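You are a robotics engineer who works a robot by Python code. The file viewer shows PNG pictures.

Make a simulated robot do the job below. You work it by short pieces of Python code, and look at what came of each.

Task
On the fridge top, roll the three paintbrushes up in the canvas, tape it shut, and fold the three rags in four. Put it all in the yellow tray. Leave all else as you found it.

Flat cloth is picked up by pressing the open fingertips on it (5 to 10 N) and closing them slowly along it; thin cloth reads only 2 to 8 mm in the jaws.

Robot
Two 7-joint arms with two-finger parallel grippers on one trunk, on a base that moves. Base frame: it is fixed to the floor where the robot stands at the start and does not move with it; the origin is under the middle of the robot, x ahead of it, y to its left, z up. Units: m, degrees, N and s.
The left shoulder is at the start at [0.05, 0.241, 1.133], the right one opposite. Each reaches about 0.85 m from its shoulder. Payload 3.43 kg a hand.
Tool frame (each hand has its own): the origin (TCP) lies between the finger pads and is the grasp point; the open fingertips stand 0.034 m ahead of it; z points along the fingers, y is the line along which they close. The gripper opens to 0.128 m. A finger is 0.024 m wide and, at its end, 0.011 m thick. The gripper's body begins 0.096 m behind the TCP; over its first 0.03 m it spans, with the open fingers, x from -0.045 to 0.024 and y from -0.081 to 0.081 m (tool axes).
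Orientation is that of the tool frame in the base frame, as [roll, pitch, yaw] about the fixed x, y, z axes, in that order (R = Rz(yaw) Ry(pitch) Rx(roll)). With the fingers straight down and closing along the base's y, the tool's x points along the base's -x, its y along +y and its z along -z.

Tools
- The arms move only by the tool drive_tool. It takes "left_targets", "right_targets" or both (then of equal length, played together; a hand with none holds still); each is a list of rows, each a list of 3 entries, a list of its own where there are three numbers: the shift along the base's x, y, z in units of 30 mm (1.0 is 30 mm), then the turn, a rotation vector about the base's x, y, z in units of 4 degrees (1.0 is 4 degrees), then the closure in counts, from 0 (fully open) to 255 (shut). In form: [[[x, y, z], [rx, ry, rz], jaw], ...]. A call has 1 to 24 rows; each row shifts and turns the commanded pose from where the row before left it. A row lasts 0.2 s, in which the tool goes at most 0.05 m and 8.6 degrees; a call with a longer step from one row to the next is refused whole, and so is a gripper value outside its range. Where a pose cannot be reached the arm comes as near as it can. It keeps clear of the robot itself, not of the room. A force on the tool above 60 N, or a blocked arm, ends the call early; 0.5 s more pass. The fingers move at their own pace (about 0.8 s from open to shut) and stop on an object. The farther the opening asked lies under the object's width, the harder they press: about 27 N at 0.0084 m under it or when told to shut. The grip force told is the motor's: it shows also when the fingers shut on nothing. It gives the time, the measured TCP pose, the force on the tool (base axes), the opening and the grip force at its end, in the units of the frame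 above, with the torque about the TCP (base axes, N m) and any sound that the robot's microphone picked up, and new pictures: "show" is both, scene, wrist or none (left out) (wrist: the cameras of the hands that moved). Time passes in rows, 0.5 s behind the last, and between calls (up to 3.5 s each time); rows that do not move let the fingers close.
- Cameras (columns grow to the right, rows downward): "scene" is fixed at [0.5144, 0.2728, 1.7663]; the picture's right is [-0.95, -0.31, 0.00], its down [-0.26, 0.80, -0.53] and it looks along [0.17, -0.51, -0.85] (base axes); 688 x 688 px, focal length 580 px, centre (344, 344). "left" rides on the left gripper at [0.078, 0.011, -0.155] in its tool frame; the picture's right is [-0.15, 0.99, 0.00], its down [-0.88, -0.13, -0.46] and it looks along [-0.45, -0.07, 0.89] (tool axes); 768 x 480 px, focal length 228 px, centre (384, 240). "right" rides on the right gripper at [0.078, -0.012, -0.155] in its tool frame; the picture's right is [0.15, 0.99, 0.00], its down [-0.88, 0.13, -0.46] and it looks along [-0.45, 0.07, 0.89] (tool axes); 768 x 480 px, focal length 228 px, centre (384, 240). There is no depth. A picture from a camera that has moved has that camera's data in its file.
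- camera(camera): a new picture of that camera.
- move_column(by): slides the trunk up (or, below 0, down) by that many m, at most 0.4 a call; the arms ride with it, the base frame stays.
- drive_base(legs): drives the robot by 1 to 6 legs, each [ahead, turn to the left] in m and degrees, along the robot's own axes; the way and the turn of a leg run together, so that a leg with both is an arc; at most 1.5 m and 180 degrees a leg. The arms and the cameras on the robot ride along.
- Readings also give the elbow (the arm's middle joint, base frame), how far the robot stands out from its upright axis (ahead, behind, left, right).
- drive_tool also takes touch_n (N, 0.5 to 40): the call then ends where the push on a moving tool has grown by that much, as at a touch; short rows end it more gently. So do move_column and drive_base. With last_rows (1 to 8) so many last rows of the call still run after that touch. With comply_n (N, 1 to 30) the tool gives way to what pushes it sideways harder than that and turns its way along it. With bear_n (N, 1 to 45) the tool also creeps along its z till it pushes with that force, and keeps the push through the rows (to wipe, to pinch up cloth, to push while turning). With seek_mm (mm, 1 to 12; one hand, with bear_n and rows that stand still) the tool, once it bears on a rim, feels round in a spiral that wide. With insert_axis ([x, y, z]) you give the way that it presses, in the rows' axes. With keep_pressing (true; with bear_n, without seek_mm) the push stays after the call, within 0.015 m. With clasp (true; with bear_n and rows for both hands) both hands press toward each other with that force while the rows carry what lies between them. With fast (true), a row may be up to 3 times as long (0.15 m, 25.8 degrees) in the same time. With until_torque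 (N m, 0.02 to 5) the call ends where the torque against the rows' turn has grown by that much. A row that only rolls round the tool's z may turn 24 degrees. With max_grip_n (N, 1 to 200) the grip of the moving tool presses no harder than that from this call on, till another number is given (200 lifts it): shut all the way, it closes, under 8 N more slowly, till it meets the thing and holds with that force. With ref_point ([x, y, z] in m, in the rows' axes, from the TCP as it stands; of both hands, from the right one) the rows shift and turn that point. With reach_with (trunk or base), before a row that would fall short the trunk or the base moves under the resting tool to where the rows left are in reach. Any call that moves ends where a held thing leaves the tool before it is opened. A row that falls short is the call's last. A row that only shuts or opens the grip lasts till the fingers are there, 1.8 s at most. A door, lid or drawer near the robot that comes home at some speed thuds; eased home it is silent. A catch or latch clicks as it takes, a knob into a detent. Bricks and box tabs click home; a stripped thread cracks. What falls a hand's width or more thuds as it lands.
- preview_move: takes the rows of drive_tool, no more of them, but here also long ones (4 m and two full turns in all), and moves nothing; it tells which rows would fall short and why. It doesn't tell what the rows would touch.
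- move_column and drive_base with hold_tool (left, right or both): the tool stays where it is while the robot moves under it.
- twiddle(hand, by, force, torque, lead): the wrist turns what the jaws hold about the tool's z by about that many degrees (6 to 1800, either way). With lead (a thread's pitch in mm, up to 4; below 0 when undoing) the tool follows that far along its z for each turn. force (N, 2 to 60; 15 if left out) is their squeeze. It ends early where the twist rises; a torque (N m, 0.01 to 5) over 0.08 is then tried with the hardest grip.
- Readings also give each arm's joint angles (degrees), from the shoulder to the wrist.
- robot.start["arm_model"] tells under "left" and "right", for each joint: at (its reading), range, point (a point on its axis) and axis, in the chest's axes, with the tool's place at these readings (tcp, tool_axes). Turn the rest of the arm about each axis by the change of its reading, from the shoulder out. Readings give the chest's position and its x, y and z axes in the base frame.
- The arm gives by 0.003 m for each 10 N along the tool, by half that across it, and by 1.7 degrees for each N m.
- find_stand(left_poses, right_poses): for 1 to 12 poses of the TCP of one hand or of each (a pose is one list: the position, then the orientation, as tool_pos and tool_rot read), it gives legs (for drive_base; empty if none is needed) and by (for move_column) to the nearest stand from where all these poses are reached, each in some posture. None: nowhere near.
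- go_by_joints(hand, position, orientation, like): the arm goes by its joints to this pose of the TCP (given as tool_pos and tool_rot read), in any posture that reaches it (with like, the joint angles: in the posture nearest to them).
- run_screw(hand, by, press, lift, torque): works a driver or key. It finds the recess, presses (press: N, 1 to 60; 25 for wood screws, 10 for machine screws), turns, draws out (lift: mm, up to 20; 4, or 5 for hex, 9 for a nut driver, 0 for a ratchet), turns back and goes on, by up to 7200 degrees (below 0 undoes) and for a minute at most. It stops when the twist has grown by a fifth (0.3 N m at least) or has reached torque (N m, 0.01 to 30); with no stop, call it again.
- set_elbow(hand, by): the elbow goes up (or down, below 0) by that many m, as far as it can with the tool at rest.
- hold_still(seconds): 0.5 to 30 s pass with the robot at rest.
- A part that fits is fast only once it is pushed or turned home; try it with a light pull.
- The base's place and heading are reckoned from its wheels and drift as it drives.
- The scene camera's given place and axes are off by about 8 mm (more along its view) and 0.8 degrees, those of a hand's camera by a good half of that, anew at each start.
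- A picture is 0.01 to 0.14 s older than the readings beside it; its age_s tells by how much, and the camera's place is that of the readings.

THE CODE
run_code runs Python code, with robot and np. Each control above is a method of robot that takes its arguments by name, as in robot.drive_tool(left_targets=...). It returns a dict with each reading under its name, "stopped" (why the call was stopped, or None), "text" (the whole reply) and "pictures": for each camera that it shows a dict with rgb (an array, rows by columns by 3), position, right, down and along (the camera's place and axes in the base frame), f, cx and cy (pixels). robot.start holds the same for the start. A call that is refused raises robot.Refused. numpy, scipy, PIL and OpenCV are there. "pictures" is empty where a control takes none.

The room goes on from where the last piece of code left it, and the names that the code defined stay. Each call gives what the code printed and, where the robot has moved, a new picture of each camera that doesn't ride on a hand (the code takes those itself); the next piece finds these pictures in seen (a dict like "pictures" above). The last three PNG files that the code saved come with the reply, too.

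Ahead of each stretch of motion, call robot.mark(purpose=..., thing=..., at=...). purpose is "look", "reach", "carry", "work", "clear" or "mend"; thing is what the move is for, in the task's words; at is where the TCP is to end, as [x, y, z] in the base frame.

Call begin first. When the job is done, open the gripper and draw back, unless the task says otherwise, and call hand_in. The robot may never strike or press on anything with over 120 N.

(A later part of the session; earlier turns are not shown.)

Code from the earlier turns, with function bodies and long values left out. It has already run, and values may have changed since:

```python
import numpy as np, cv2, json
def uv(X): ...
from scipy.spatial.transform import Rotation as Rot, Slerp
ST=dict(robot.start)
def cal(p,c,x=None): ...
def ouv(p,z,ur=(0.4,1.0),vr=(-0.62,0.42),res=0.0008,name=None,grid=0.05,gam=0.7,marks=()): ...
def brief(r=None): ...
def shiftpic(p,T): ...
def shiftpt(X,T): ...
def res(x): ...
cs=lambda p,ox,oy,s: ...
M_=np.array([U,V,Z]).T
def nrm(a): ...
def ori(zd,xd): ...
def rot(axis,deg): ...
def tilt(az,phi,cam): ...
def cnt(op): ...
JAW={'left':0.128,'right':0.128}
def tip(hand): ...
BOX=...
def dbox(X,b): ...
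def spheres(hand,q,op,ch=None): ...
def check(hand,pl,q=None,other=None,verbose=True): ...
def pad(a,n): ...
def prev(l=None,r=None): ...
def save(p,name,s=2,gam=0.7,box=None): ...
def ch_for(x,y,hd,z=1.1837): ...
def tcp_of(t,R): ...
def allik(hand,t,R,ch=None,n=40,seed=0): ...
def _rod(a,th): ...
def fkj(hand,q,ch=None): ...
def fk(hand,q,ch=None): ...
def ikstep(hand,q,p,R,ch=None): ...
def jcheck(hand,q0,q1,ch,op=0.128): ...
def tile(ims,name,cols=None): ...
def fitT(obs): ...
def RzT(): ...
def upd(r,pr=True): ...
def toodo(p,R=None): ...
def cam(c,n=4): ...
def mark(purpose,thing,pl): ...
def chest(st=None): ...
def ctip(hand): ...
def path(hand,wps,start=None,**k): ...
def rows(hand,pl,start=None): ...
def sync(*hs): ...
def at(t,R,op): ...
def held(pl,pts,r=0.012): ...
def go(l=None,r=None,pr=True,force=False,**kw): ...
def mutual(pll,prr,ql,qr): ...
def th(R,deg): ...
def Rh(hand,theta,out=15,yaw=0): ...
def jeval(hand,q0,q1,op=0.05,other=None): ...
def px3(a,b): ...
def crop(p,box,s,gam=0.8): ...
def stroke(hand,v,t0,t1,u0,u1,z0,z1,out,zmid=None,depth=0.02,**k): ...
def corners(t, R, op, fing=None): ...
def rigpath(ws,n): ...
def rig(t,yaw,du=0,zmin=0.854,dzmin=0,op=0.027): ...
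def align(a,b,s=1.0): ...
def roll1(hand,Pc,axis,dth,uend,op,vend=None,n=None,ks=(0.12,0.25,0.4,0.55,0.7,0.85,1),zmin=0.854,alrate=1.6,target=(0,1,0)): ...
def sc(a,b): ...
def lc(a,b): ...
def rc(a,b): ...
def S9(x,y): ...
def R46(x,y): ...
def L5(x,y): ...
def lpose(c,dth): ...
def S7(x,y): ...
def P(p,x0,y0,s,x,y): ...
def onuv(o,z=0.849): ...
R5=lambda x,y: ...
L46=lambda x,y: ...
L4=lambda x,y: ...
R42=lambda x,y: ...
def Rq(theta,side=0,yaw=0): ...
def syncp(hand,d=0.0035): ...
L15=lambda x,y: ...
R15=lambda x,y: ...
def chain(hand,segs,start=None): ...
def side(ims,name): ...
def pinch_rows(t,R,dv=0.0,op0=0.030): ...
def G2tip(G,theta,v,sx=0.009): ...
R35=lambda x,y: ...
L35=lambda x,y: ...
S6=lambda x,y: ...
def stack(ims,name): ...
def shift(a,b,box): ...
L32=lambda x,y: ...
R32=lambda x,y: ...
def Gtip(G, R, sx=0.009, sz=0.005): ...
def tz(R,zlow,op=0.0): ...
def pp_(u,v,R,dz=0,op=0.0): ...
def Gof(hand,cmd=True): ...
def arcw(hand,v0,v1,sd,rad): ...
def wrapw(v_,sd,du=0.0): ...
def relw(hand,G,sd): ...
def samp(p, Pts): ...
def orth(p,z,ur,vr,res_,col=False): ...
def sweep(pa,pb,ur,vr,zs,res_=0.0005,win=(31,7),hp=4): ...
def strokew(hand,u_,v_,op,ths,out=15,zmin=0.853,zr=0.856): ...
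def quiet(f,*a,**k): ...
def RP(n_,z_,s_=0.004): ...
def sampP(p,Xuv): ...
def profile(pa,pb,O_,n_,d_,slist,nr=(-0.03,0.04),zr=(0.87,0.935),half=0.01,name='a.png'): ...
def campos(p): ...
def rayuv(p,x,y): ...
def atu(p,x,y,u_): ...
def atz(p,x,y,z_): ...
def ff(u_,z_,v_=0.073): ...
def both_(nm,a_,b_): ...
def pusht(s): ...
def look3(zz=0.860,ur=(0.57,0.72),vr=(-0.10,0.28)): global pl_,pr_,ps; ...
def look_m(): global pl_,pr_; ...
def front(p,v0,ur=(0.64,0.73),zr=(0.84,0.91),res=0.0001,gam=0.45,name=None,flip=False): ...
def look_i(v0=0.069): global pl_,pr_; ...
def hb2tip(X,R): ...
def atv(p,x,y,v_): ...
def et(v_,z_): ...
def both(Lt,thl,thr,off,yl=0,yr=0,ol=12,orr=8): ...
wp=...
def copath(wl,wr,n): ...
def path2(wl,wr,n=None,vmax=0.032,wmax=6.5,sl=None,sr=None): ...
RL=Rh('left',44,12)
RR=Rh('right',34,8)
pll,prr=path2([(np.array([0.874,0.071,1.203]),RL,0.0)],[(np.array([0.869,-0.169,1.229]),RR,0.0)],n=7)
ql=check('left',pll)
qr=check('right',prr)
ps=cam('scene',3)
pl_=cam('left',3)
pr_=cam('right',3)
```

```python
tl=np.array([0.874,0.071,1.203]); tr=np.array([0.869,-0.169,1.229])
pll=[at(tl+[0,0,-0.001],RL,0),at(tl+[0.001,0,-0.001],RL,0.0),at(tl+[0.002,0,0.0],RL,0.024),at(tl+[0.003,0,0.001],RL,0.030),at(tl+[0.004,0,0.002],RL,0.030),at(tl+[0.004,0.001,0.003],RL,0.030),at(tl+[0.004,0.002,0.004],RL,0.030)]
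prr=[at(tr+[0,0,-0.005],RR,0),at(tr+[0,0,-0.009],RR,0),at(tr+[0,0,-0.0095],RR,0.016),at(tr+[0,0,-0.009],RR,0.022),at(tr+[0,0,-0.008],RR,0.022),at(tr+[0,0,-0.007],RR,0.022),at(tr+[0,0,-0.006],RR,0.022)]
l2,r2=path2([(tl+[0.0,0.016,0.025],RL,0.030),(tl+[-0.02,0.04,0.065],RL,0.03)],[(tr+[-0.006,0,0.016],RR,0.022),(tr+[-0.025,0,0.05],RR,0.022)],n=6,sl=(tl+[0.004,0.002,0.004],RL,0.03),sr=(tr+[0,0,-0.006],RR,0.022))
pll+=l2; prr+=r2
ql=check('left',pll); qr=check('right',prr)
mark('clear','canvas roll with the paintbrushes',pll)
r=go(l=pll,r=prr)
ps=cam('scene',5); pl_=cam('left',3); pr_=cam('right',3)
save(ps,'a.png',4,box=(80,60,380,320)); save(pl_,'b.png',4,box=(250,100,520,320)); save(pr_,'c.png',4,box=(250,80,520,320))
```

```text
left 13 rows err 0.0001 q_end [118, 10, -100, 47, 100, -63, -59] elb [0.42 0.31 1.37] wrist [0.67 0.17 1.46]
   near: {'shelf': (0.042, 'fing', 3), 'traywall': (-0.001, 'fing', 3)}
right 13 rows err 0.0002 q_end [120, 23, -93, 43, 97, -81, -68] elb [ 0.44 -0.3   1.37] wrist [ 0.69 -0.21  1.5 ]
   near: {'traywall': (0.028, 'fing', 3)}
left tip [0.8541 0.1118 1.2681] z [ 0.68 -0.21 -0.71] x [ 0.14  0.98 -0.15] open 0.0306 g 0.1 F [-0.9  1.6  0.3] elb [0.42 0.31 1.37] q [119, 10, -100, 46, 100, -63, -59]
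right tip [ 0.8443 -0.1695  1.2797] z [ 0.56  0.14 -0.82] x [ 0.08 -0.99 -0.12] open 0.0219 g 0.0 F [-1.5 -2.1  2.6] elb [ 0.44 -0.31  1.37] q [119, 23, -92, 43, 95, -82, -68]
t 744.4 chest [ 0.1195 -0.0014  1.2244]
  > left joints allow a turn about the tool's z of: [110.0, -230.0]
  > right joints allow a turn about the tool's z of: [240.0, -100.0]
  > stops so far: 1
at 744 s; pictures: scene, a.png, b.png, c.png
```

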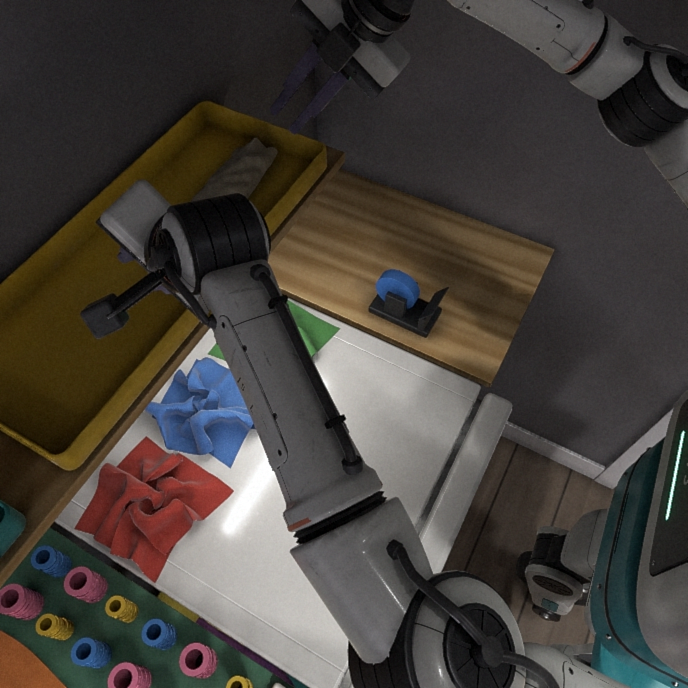

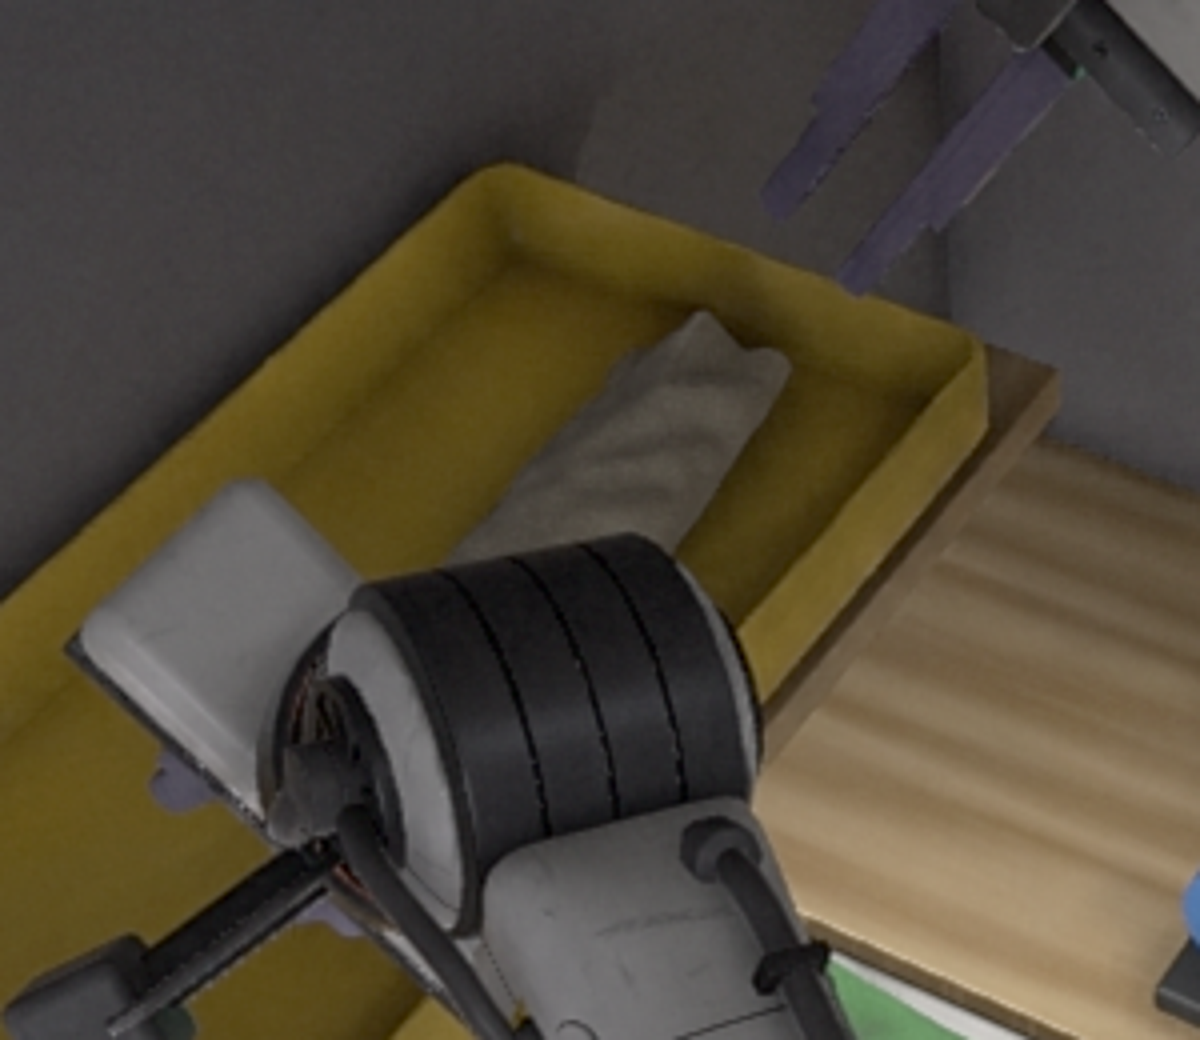

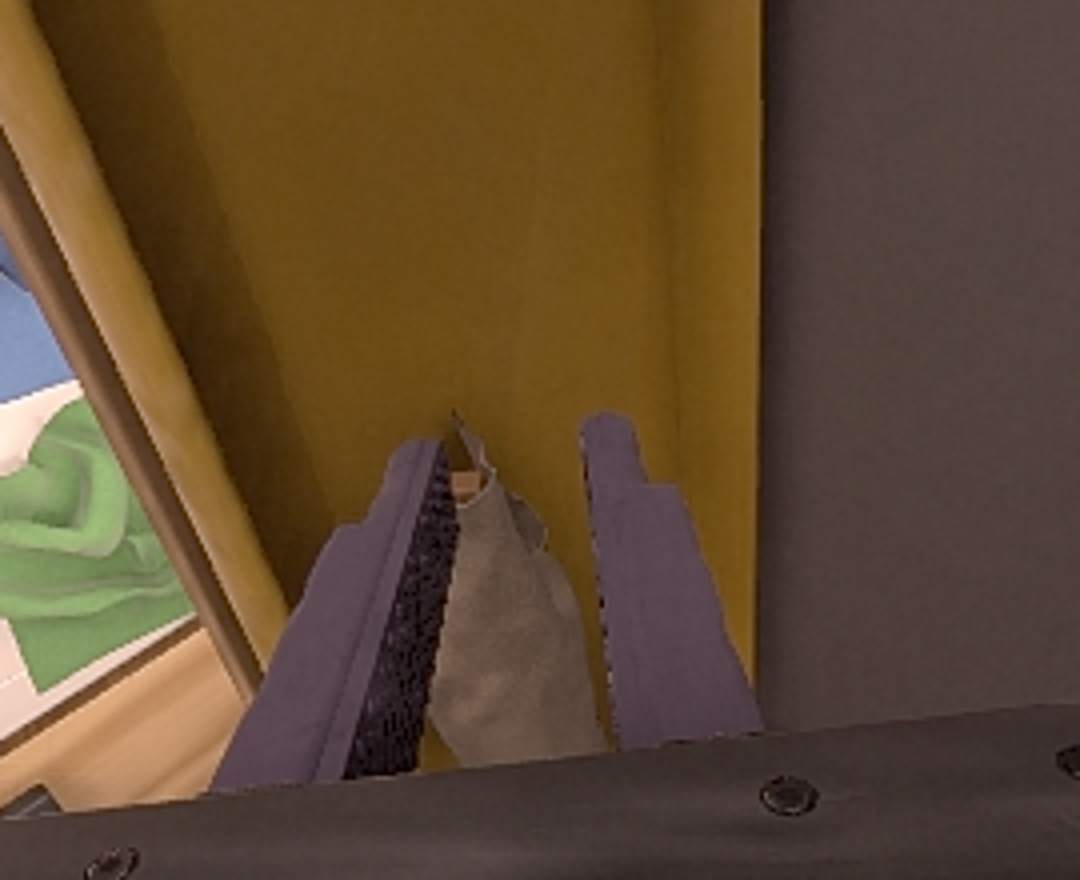

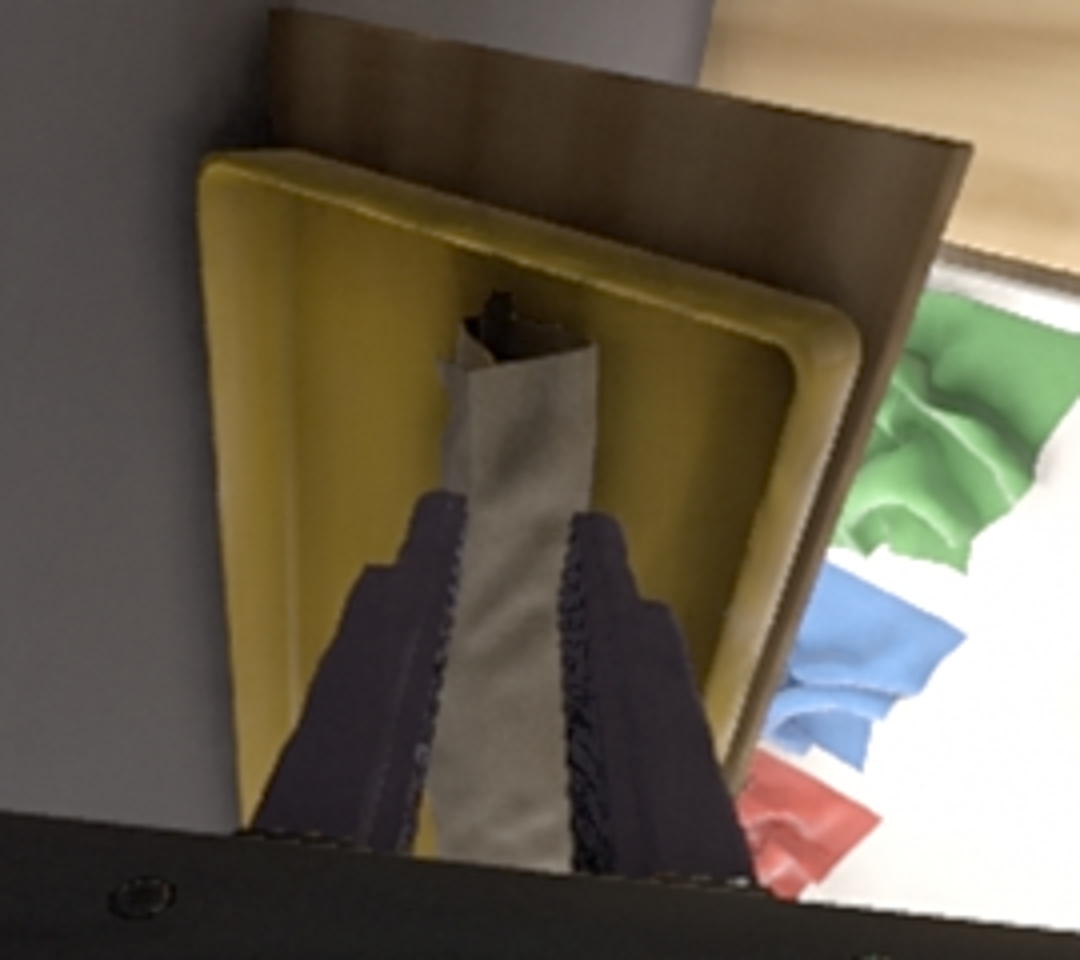

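```python
ps=cam('scene',10)
ouv(ps,0.853,ur=(0.70,1.02),vr=(-0.20,0.40),res=0.0004,name='a.png',grid=0.02)
save(ps,'b.png',5,box=(60,300,340,600))
```

```text
at 744 s; pictures: a.png, b.png
```

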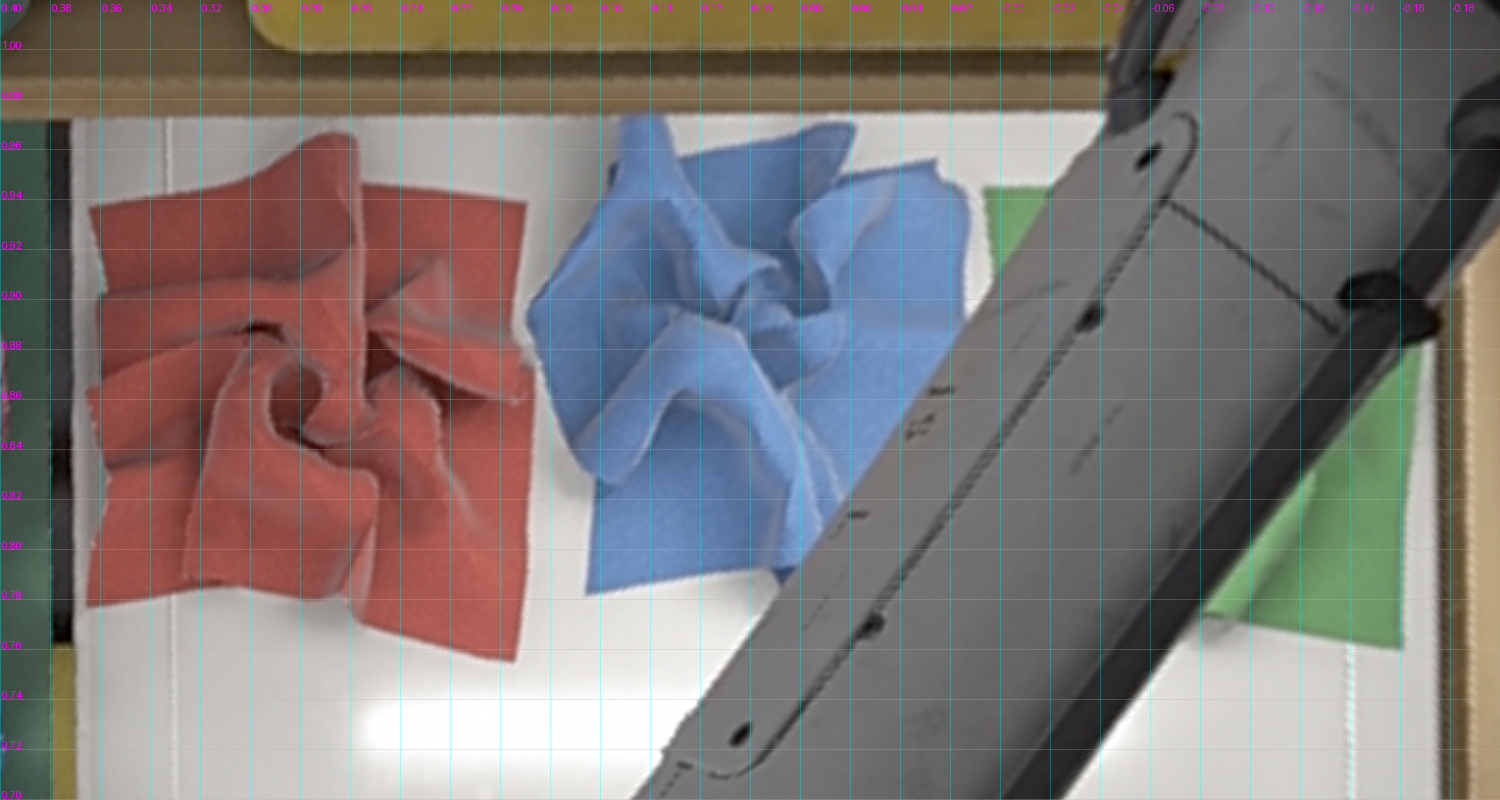

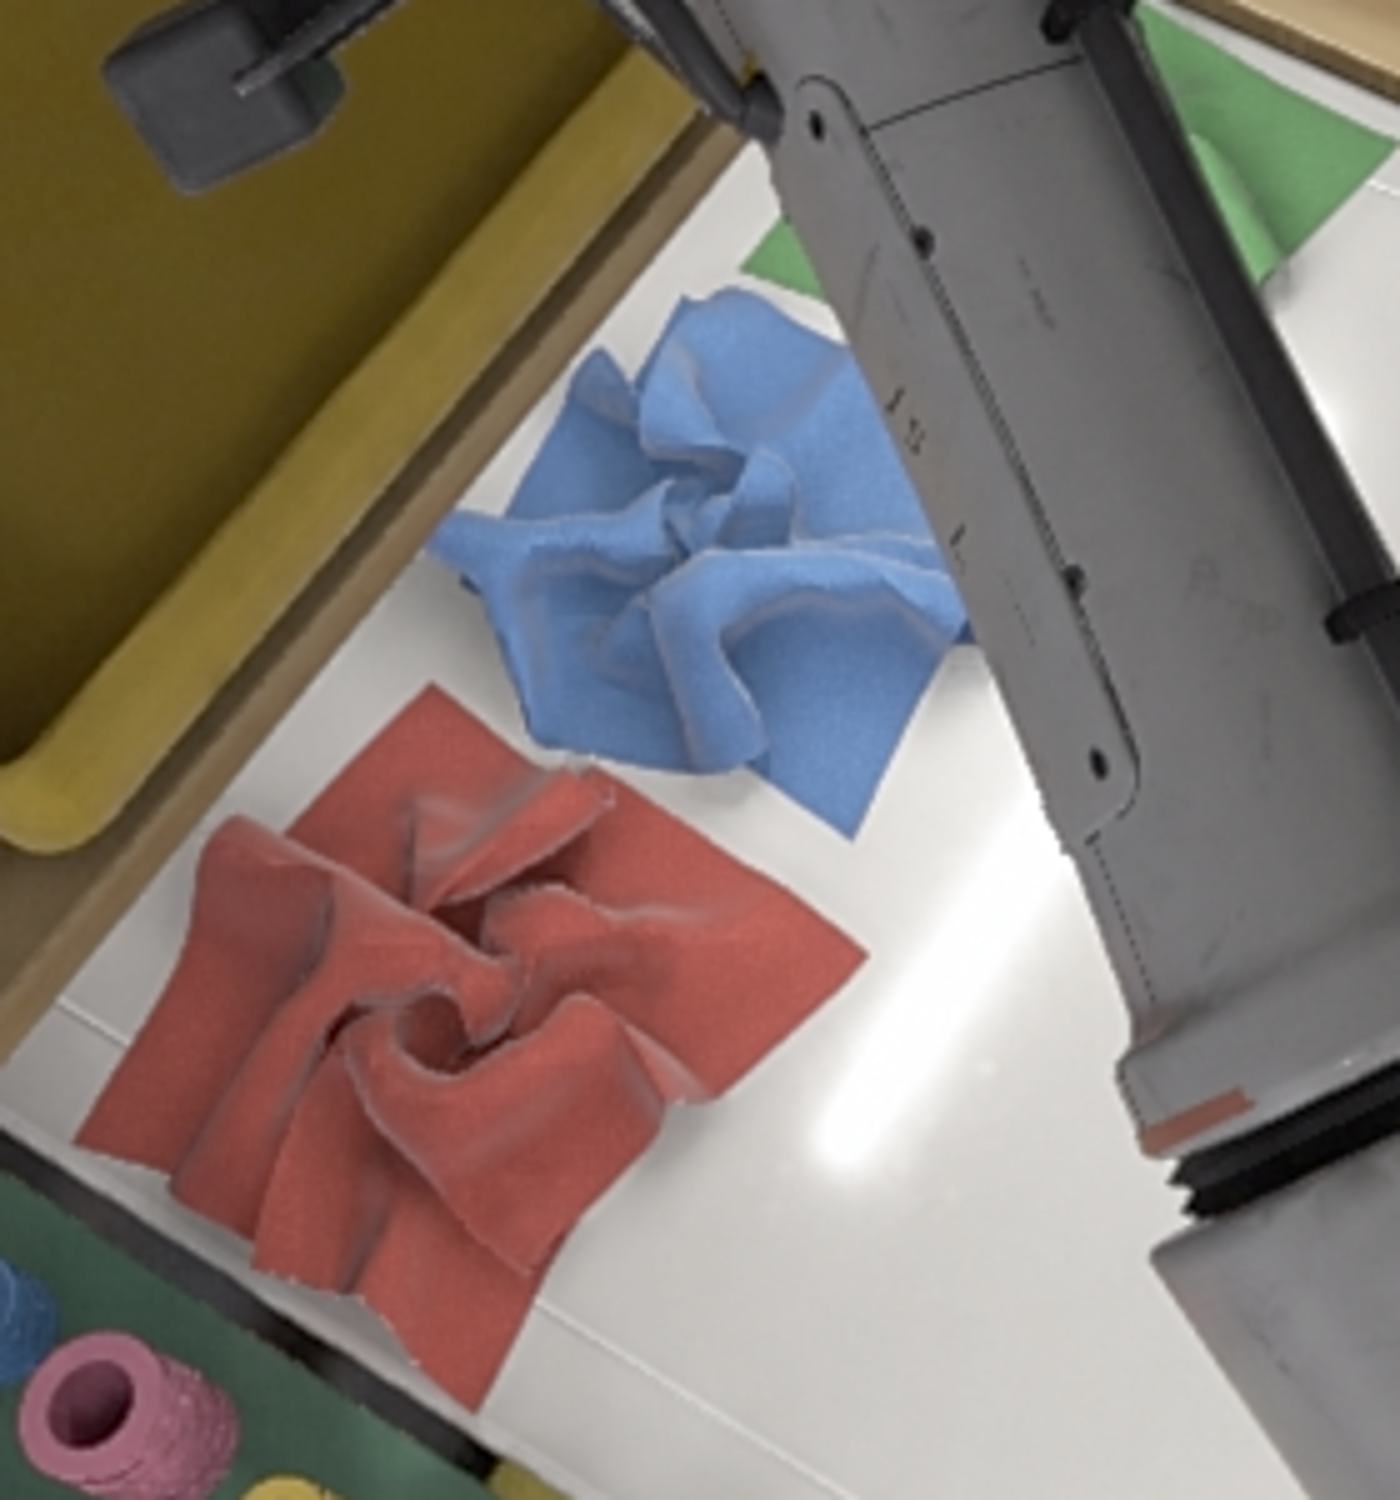

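```python
def Rc(hand,theta=32,yaw=45): return Rq(theta,0,-yaw if hand=='left' else yaw)
def fdir(R):
    z_=M_.T@R[:,2]; x_=-(M_.T@R[:,0]); f_=np.array([x_[0],x_[1],0.]); return f_/np.linalg.norm(f_)
def ctp(corner,diag_deg,d,R,z):
    # tip point so that the contact line lies d inside the corner on its diagonal
    dd=np.array([np.cos(np.radians(diag_deg)),np.sin(np.radians(diag_deg)),0])
    c_=np.array([corner[0],corner[1],0])+d*dd
    x_=-(M_.T@R[:,0]); t_=c_+0.012*np.array([x_[0],x_[1],0]); t_[2]=z; return t_
RL=Rc('left',32,42); RR=Rc('right',32,42)
tl=ctp((0.7825,0.165),-38,0.024,RL,0.885); tr=ctp((0.762,0.025),35,0.024,RR,0.885)
print(tl,tr,tz(RL,0.851,0.026))
def sl_(A,B,f): return Slerp([0,1],Rot.from_matrix([A,B]))(f).as_matrix()
L0=ctip('left')[1]; R0=ctip('right')[1]
wl=[(np.array([0.765,0.14,1.255]),sl_(L0,RL,0.25),0.03),(np.array([0.715,0.165,1.13]),sl_(L0,RL,0.65),0.028),(np.array([0.745,0.165,0.96]),RL,0.026),(tl+[-0.012,0.01,0.0],RL,0.026)]
wr=[(np.array([0.76,-0.135,1.26]),sl_(R0,RR,0.25),0.024),(np.array([0.705,-0.06,1.13]),sl_(R0,RR,0.65),0.026),(np.array([0.73,0.005,0.96]),RR,0.026),(tr+[-0.012,-0.01,0.0],RR,0.026)]
pll,prr=path2(wl,wr,vmax=0.036)
ql=check('left',pll); qr=check('right',prr); mutual(pll,prr,ql,qr)
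print(robot.preview_move(left_targets=rows('left',pll),right_targets=rows('right',prr))['text'])
```

```text
[0.80897493 0.14341467 0.885     ] [0.78922232 0.04557529 0.885     ] 0.8573590311707985
left 17 rows err 0.0 q_end [87, 23, -107, 60, 105, -41, -14] elb [0.44 0.39 1.2 ] wrist [0.69 0.25 1.11]
   near: {'rags': (0.033, 'fing', 16)}
right 17 rows err 0.0001 q_end [84, 19, -101, 69, 80, -45, 16] elb [ 0.48 -0.28  1.19] wrist [ 0.67 -0.06  1.11]
   near: {'rags': (0.033, 'fing', 16)}
   mutual (0.081, 'body', 'body', 16)
every row is in reach
at 744 s; pictures: scene
```

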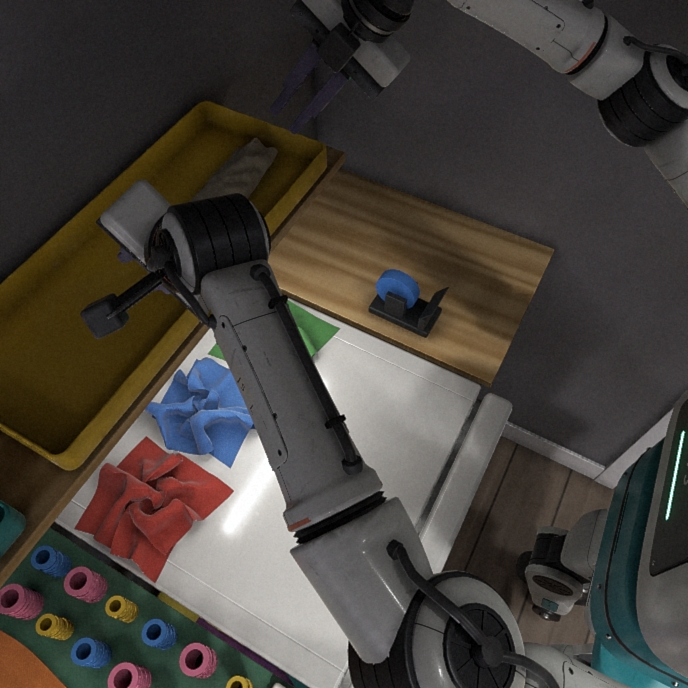

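```python
mark('reach','blue rag',pll)
r=go(l=pll,r=prr,max_grip_n=200)
look3(0.852,ur=(0.73,0.87),vr=(-0.04,0.24))
save(ps,'b.png',5,box=(100,80,350,330))
```

```text
left tip [0.7968 0.1535 0.8851] z [ 0.39 -0.35 -0.85] x [-0.63  0.57 -0.52] open 0.0276 g 0.0 F [-2.9  1.   2.2] elb [0.44 0.39 1.2 ] q [87, 23, -107, 59, 105, -42, -15]
right tip [0.7776 0.0351 0.8853] z [ 0.4   0.35 -0.85] x [-0.63 -0.57 -0.53] open 0.0249 g 0.1 F [-0.9 -2.5  3.5] elb [ 0.48 -0.28  1.2 ] q [86, 19, -104, 69, 82, -43, 17]
t 748.2 chest [ 0.1192 -0.0015  1.2236]
  > left joints allow a turn about the tool's z of: [160.0, -210.0]
  > right joints allow a turn about the tool's z of: [160.0, -190.0]
  > stops so far: 1
at 748 s; pictures: scene, a.png, b.png
```

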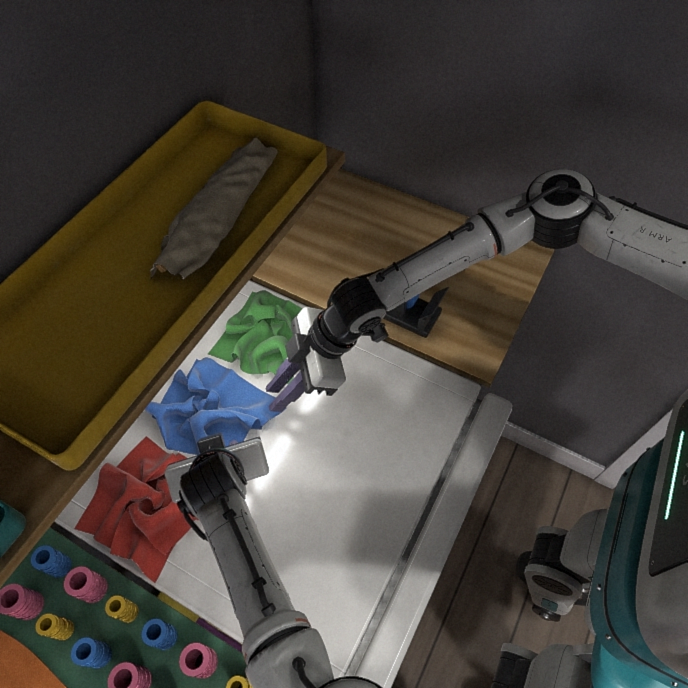

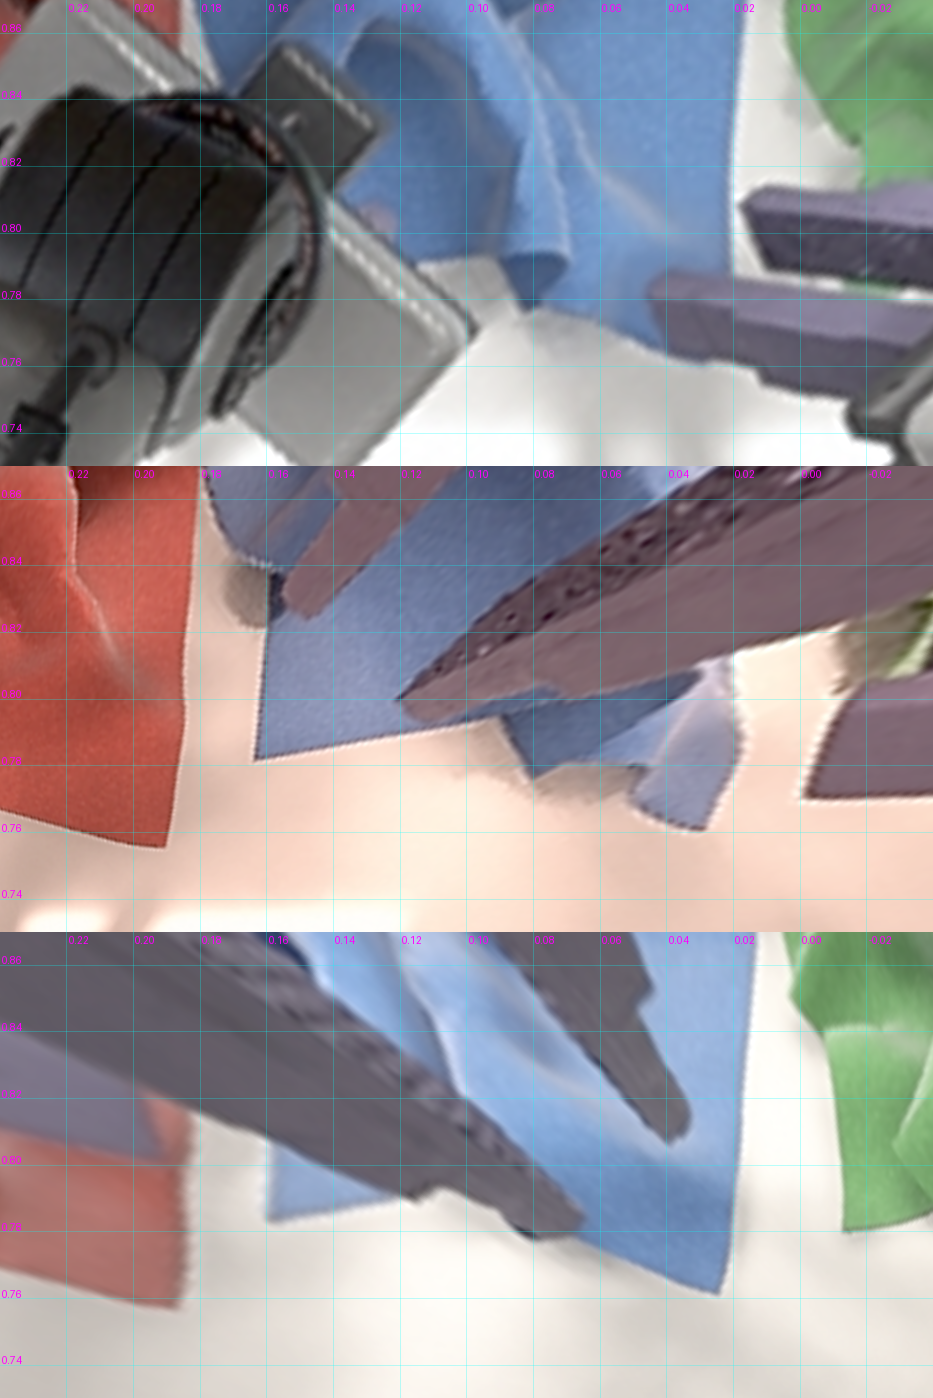

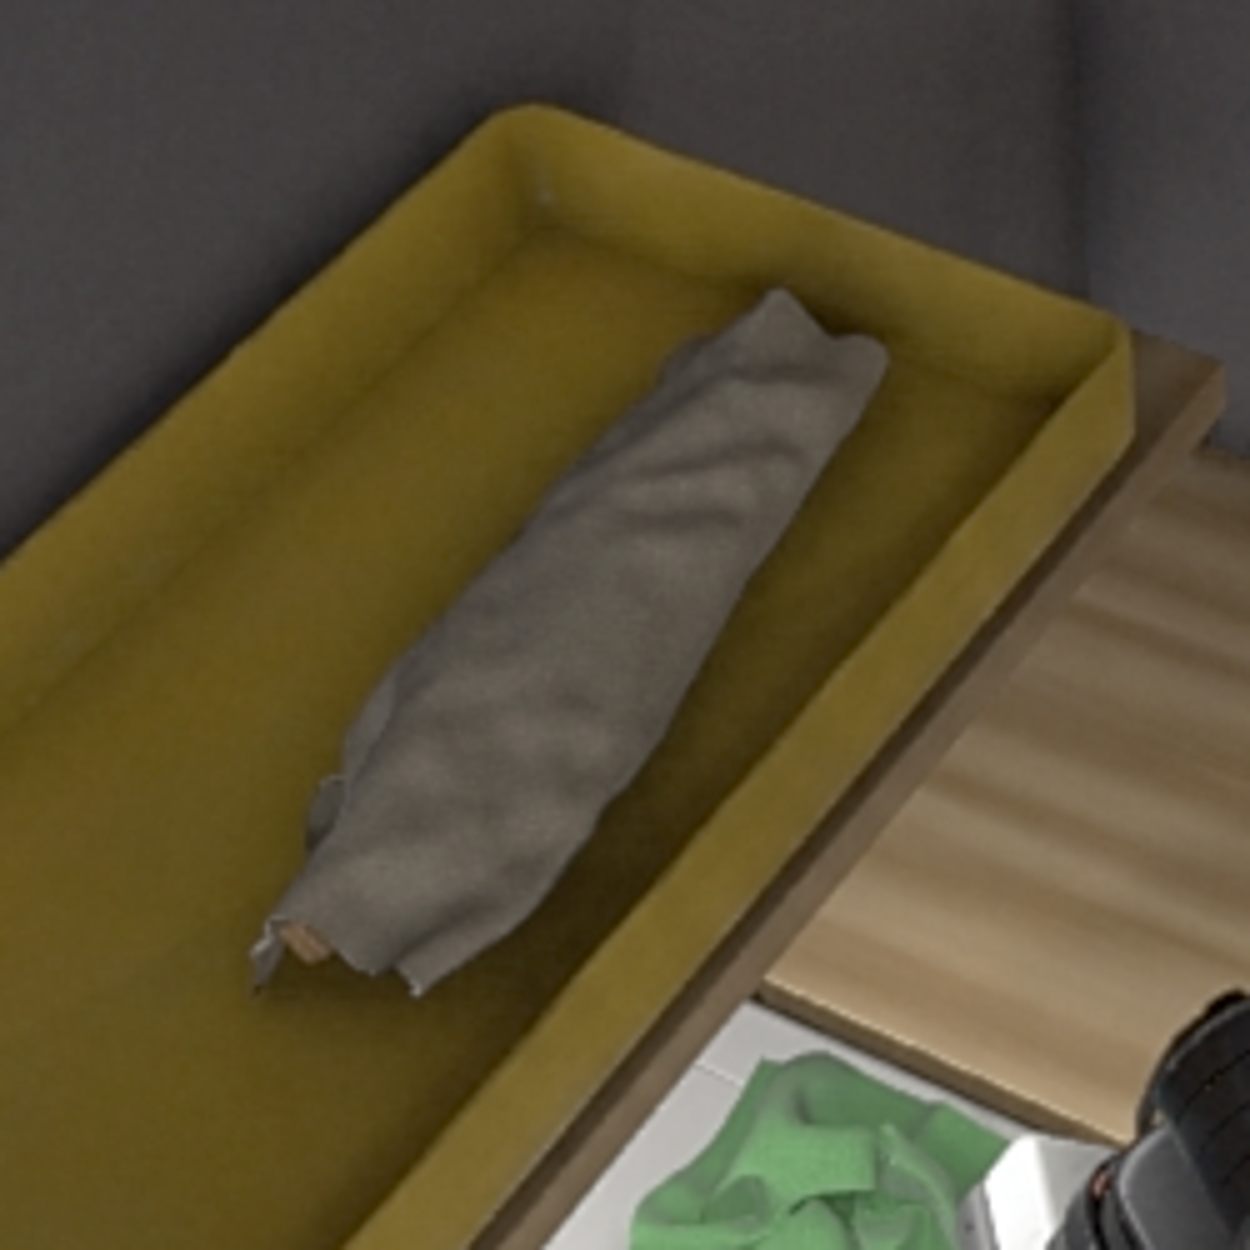

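```python
RL=Rc('left',30,42); RR=Rc('right',30,35)
zl=tz(RL,0.8535,0.025)
tl=ctp((0.782,0.1635),-42,0.022,RL,zl); tr=ctp((0.761,0.0245),33,0.025,RR,zl)
print(tl,tr)
pll,prr=path2([(tl,RL,0.025)],[(tr,RR,0.025)],n=4)
ql=check('left',pll); qr=check('right',prr); mutual(pll,prr,ql,qr)
mark('reach','blue rag',pll)
r=go(l=pll,r=prr,pr=False)
r=go(l=pinch_rows(tl,RL,0,0.025),r=pinch_rows(tr,RR,0,0.025),bear_n=6.5)
syncp('left',0.003); syncp('right',0.003)
ps=cam('scene',3); pl_=cam('left',3); pr_=cam('right',3)
side([crop(pl_,(270,130,500,330),4,0.7),crop(pr_,(270,130,500,330),4,0.7)],'a.png')
```

```text
[0.80607217 0.14182532 0.8595    ] [0.79047964 0.04407676 0.8595    ]
left 4 rows err 0.0001 q_end [84, 17, -107, 51, 106, -43, -18] elb [0.45 0.36 1.18] wrist [0.71 0.23 1.09]
   near: {'rags': (0.009, 'fing', 3)}
right 4 rows err 0.0001 q_end [83, 12, -105, 61, 80, -44, 24] elb [ 0.49 -0.25  1.18] wrist [ 0.68 -0.03  1.09]
   near: {'rags': (0.009, 'fing', 3)}
   mutual (0.045, 'body', 'body', 3)
left tip [0.8092 0.14   0.8569] z [ 0.37 -0.34 -0.87] x [-0.65  0.58 -0.5 ] open 0.0019 g 27.4 F [-0.3  2.8  4.9] elb [0.45 0.35 1.18] q [82, 16, -105, 48, 106, -44, -19]
right tip [0.7924 0.0452 0.8575] z [ 0.41  0.28 -0.87] x [-0.71 -0.5  -0.5 ] open 0.0 g 20.8 F [-1.  -1.6  5.4] elb [ 0.49 -0.24  1.18] q [83, 12, -104, 59, 80, -44, 24]
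t 753.8 chest [ 0.1185 -0.0014  1.2236]
  > left joints allow a turn about the tool's z of: [150.0, -200.0]
  > right joints allow a turn about the tool's z of: [150.0, -190.0]
  > stops so far: 1
at 754 s; pictures: scene, a.png
```

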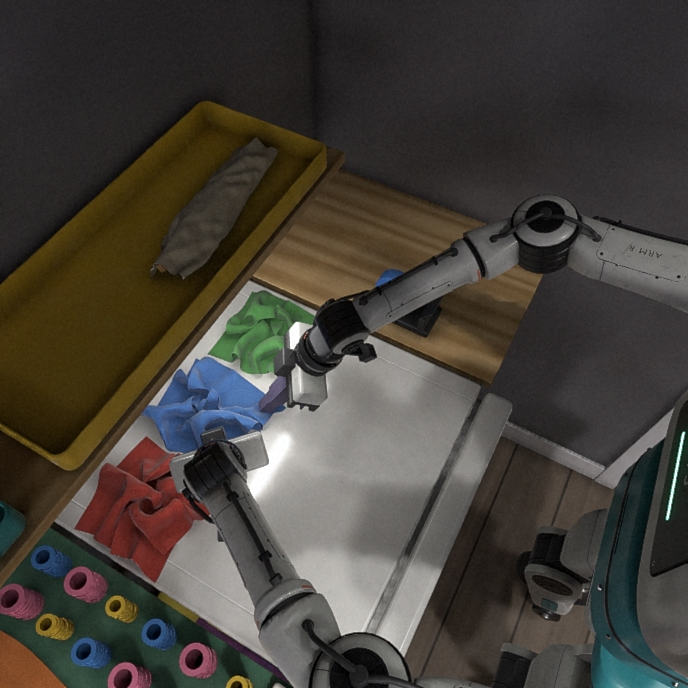

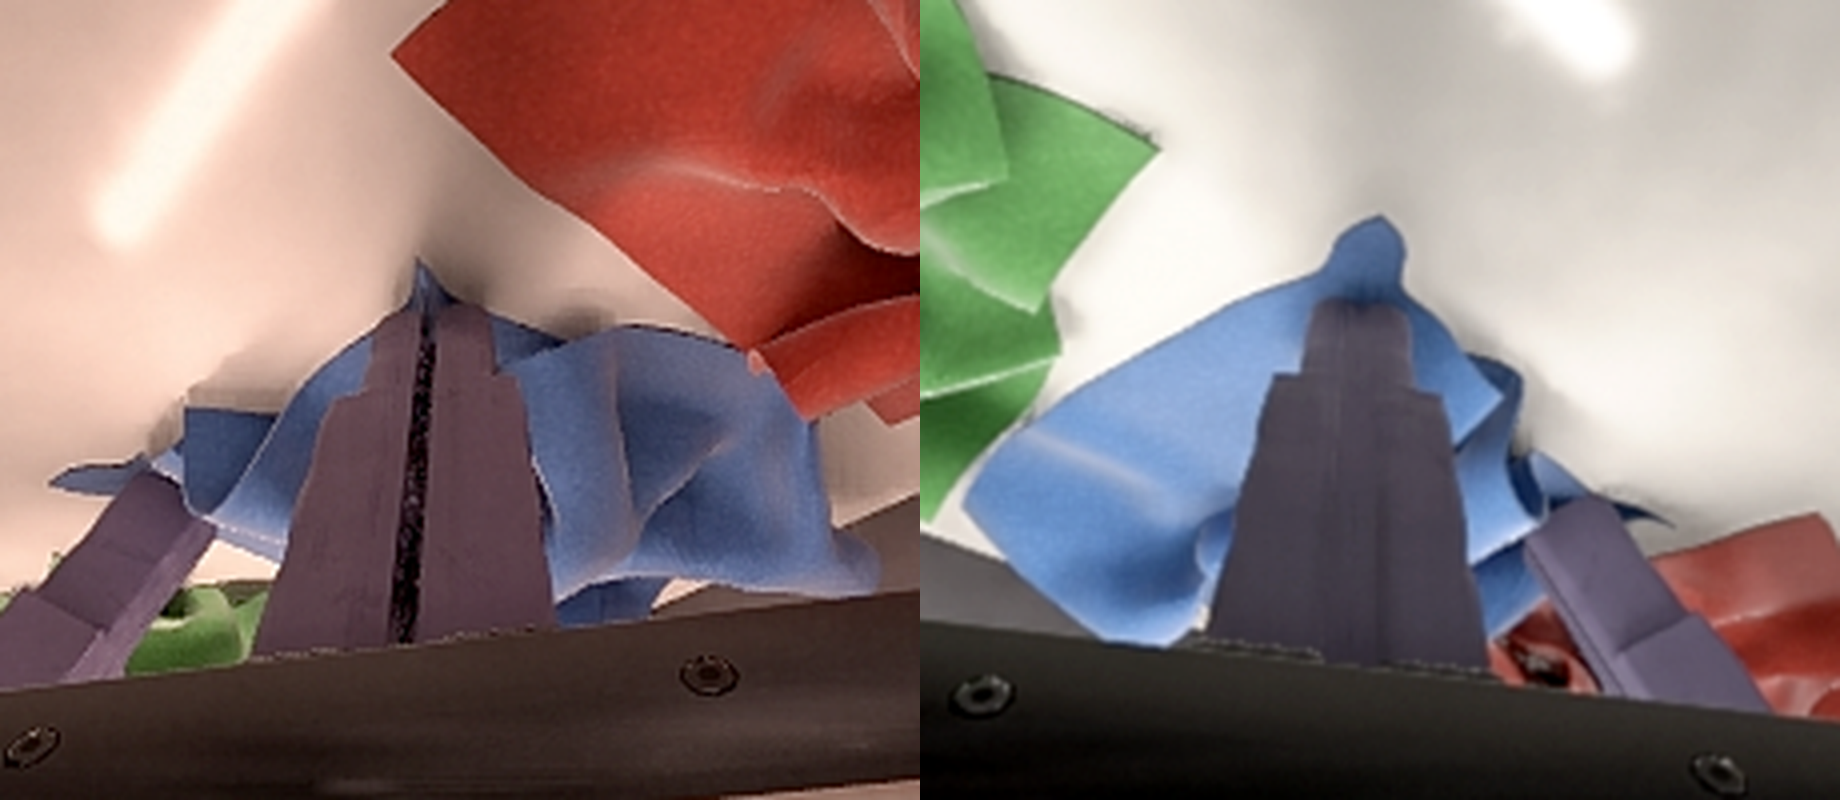

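```python
pl_=cam('left',8); pr_=cam('right',8)
side([crop(pr_,(340,170,430,250),10,0.7),crop(pl_,(265,215,345,295),10,0.7)],'a.png')
save(pr_,'b.png',2)
print(ST['right_opening'] if 'right_opening' in ST else [k for k in ST])
```

```text
0.0
at 754 s; pictures: a.png, b.png
```

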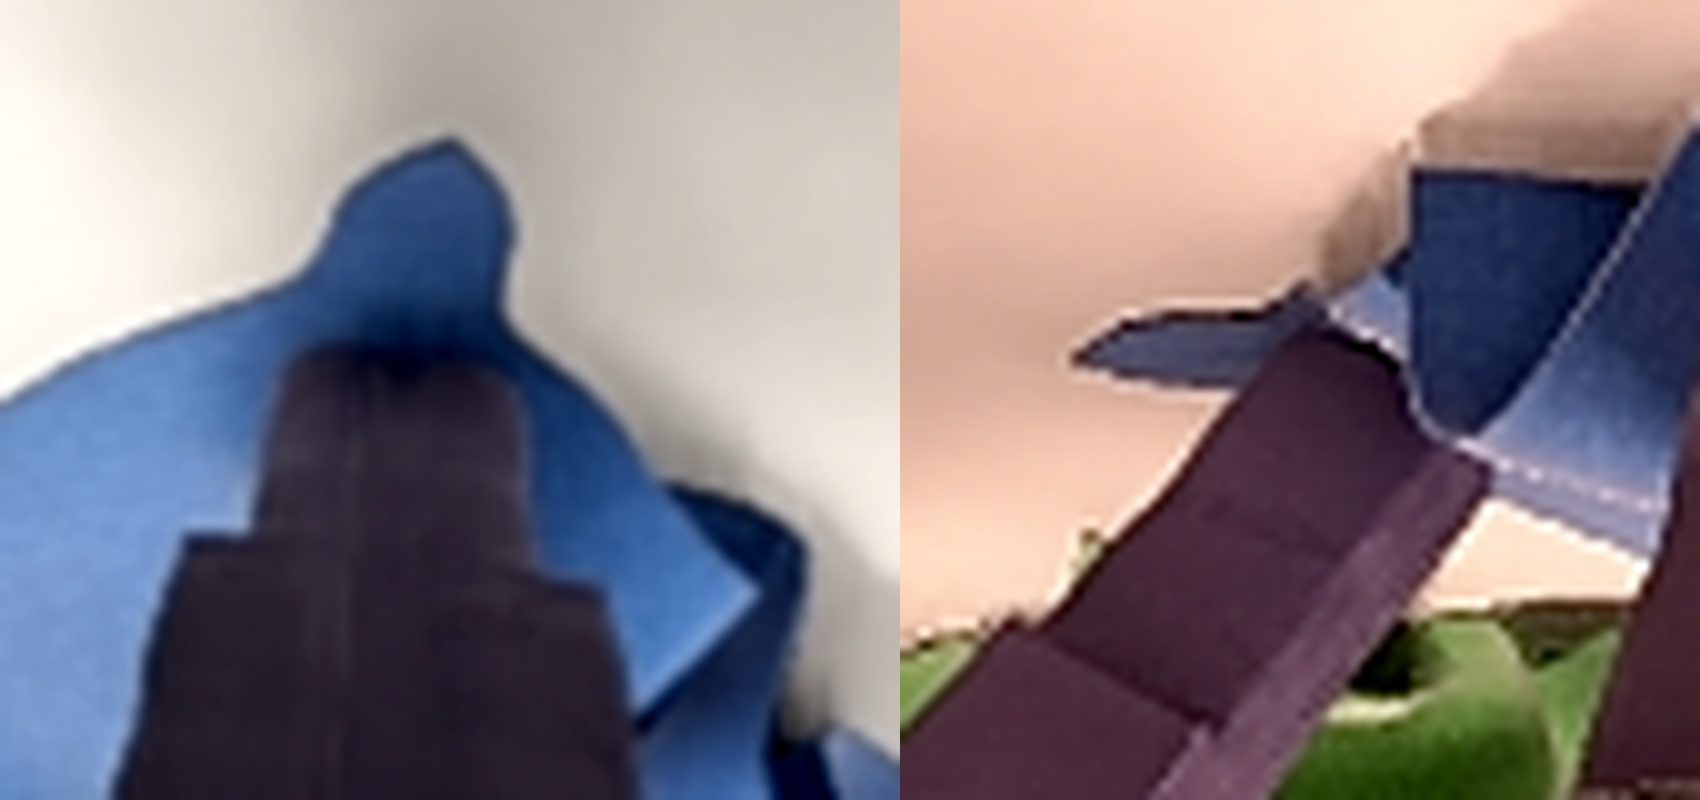

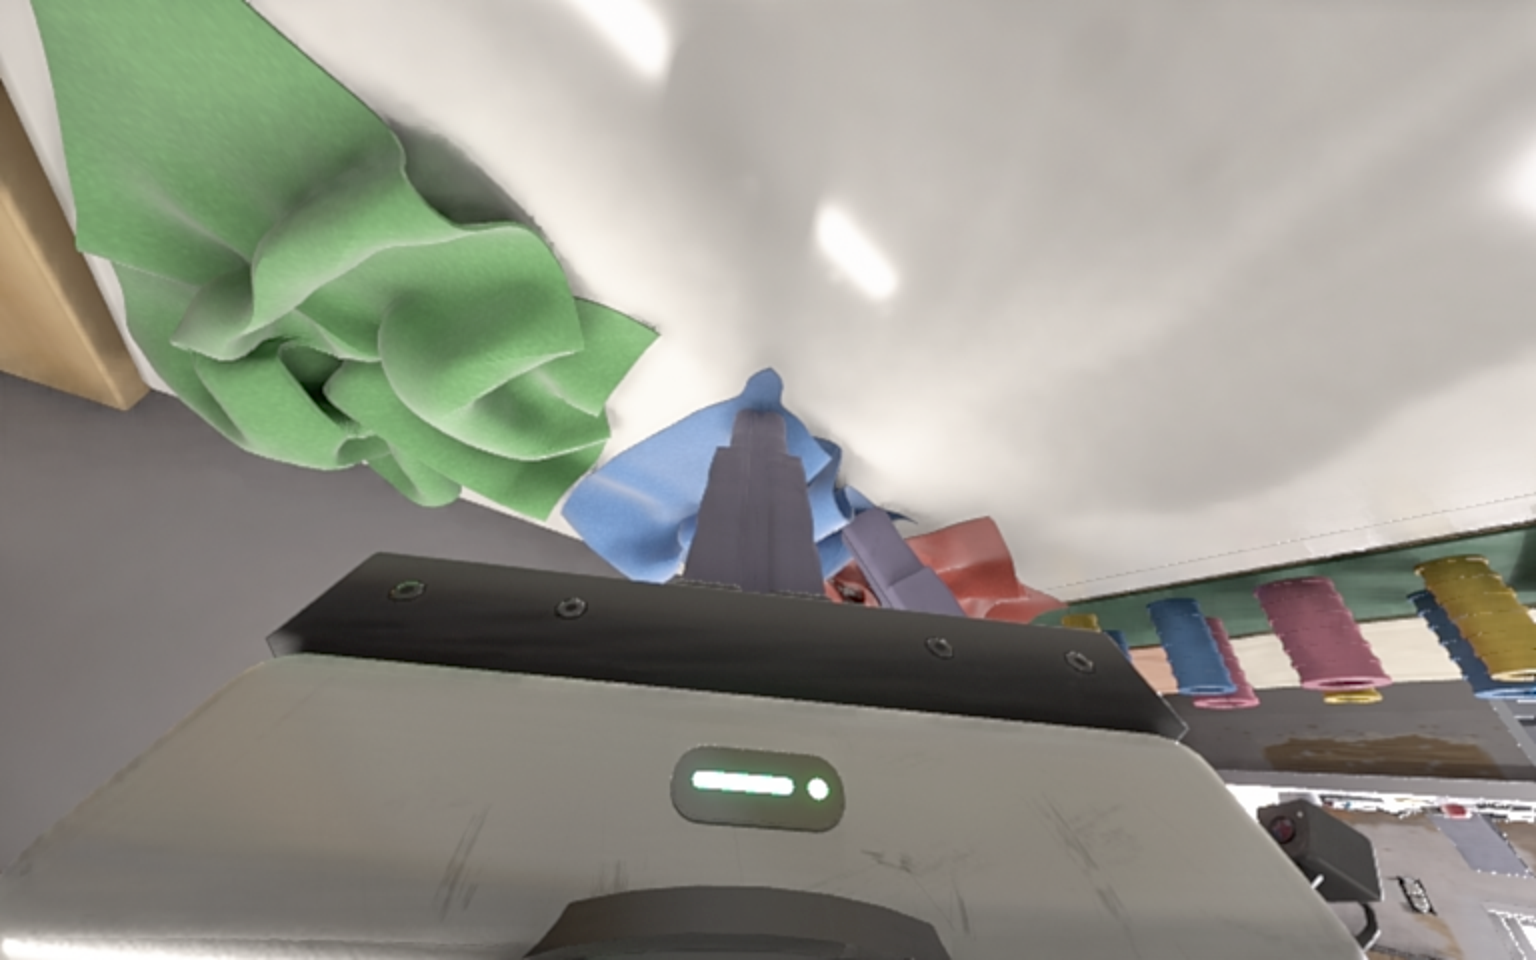

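```python
tl,RL=ctip('left'); tr,RR=ctip('right'); print(tl,tr)
pll,prr=path2([(np.array([0.77,0.146,0.872]),RL,0),(np.array([0.705,0.175,0.874]),RL,0)],[(np.array([0.76,0.04,tr[2]]),RR,0),(np.array([0.705,0.01,tr[2]]),RR,0)],n=9)
ql=check('left',pll); qr=check('right',prr); mutual(pll,prr,ql,qr)
mark('work','blue rag',pll)
r=go(l=pll,r=prr)
look3(0.853,ur=(0.65,0.83),vr=(-0.06,0.25))
```

```text
[0.81032315 0.13894899 0.8542575 ] [0.79368483 0.04599978 0.85485784]
left 9 rows err 0.0002 q_end [92, 37, -115, 88, 90, -37, 7] elb [0.4  0.45 1.23] wrist [0.61 0.27 1.11]
   near: {'rags': (0.007, 'fing', 0)}
right 9 rows err 0.0001 q_end [86, 26, -109, 90, 63, -46, 47] elb [ 0.47 -0.32  1.2 ] wrist [ 0.59 -0.07  1.09]
   near: {'rags': (0.004, 'fing', 0)}
   mutual (0.04, 'body', 'body', 0)
left tip [0.7036 0.1762 0.8729] z [ 0.37 -0.34 -0.87] x [-0.65  0.58 -0.5 ] open 0.0019 g 26.9 F [-0.4 -0.6  0.5] elb [0.4  0.45 1.23] q [92, 37, -115, 88, 89, -36, 7]
right tip [0.7048 0.0096 0.8574] z [ 0.41  0.28 -0.87] x [-0.71 -0.49 -0.5 ] open 0.0 g 20.9 F [-0.1 -0.4  7. ] elb [ 0.47 -0.32  1.2 ] q [86, 26, -109, 90, 63, -46, 47]
t 756.1 chest [ 0.119  -0.0014  1.2249]
  > left joints allow a turn about the tool's z of: [170.0, -160.0]
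  > right joints allow a turn about the tool's z of: [190.0, -240.0]
  > stops so far: 1
at 756 s; pictures: scene, a.png
```

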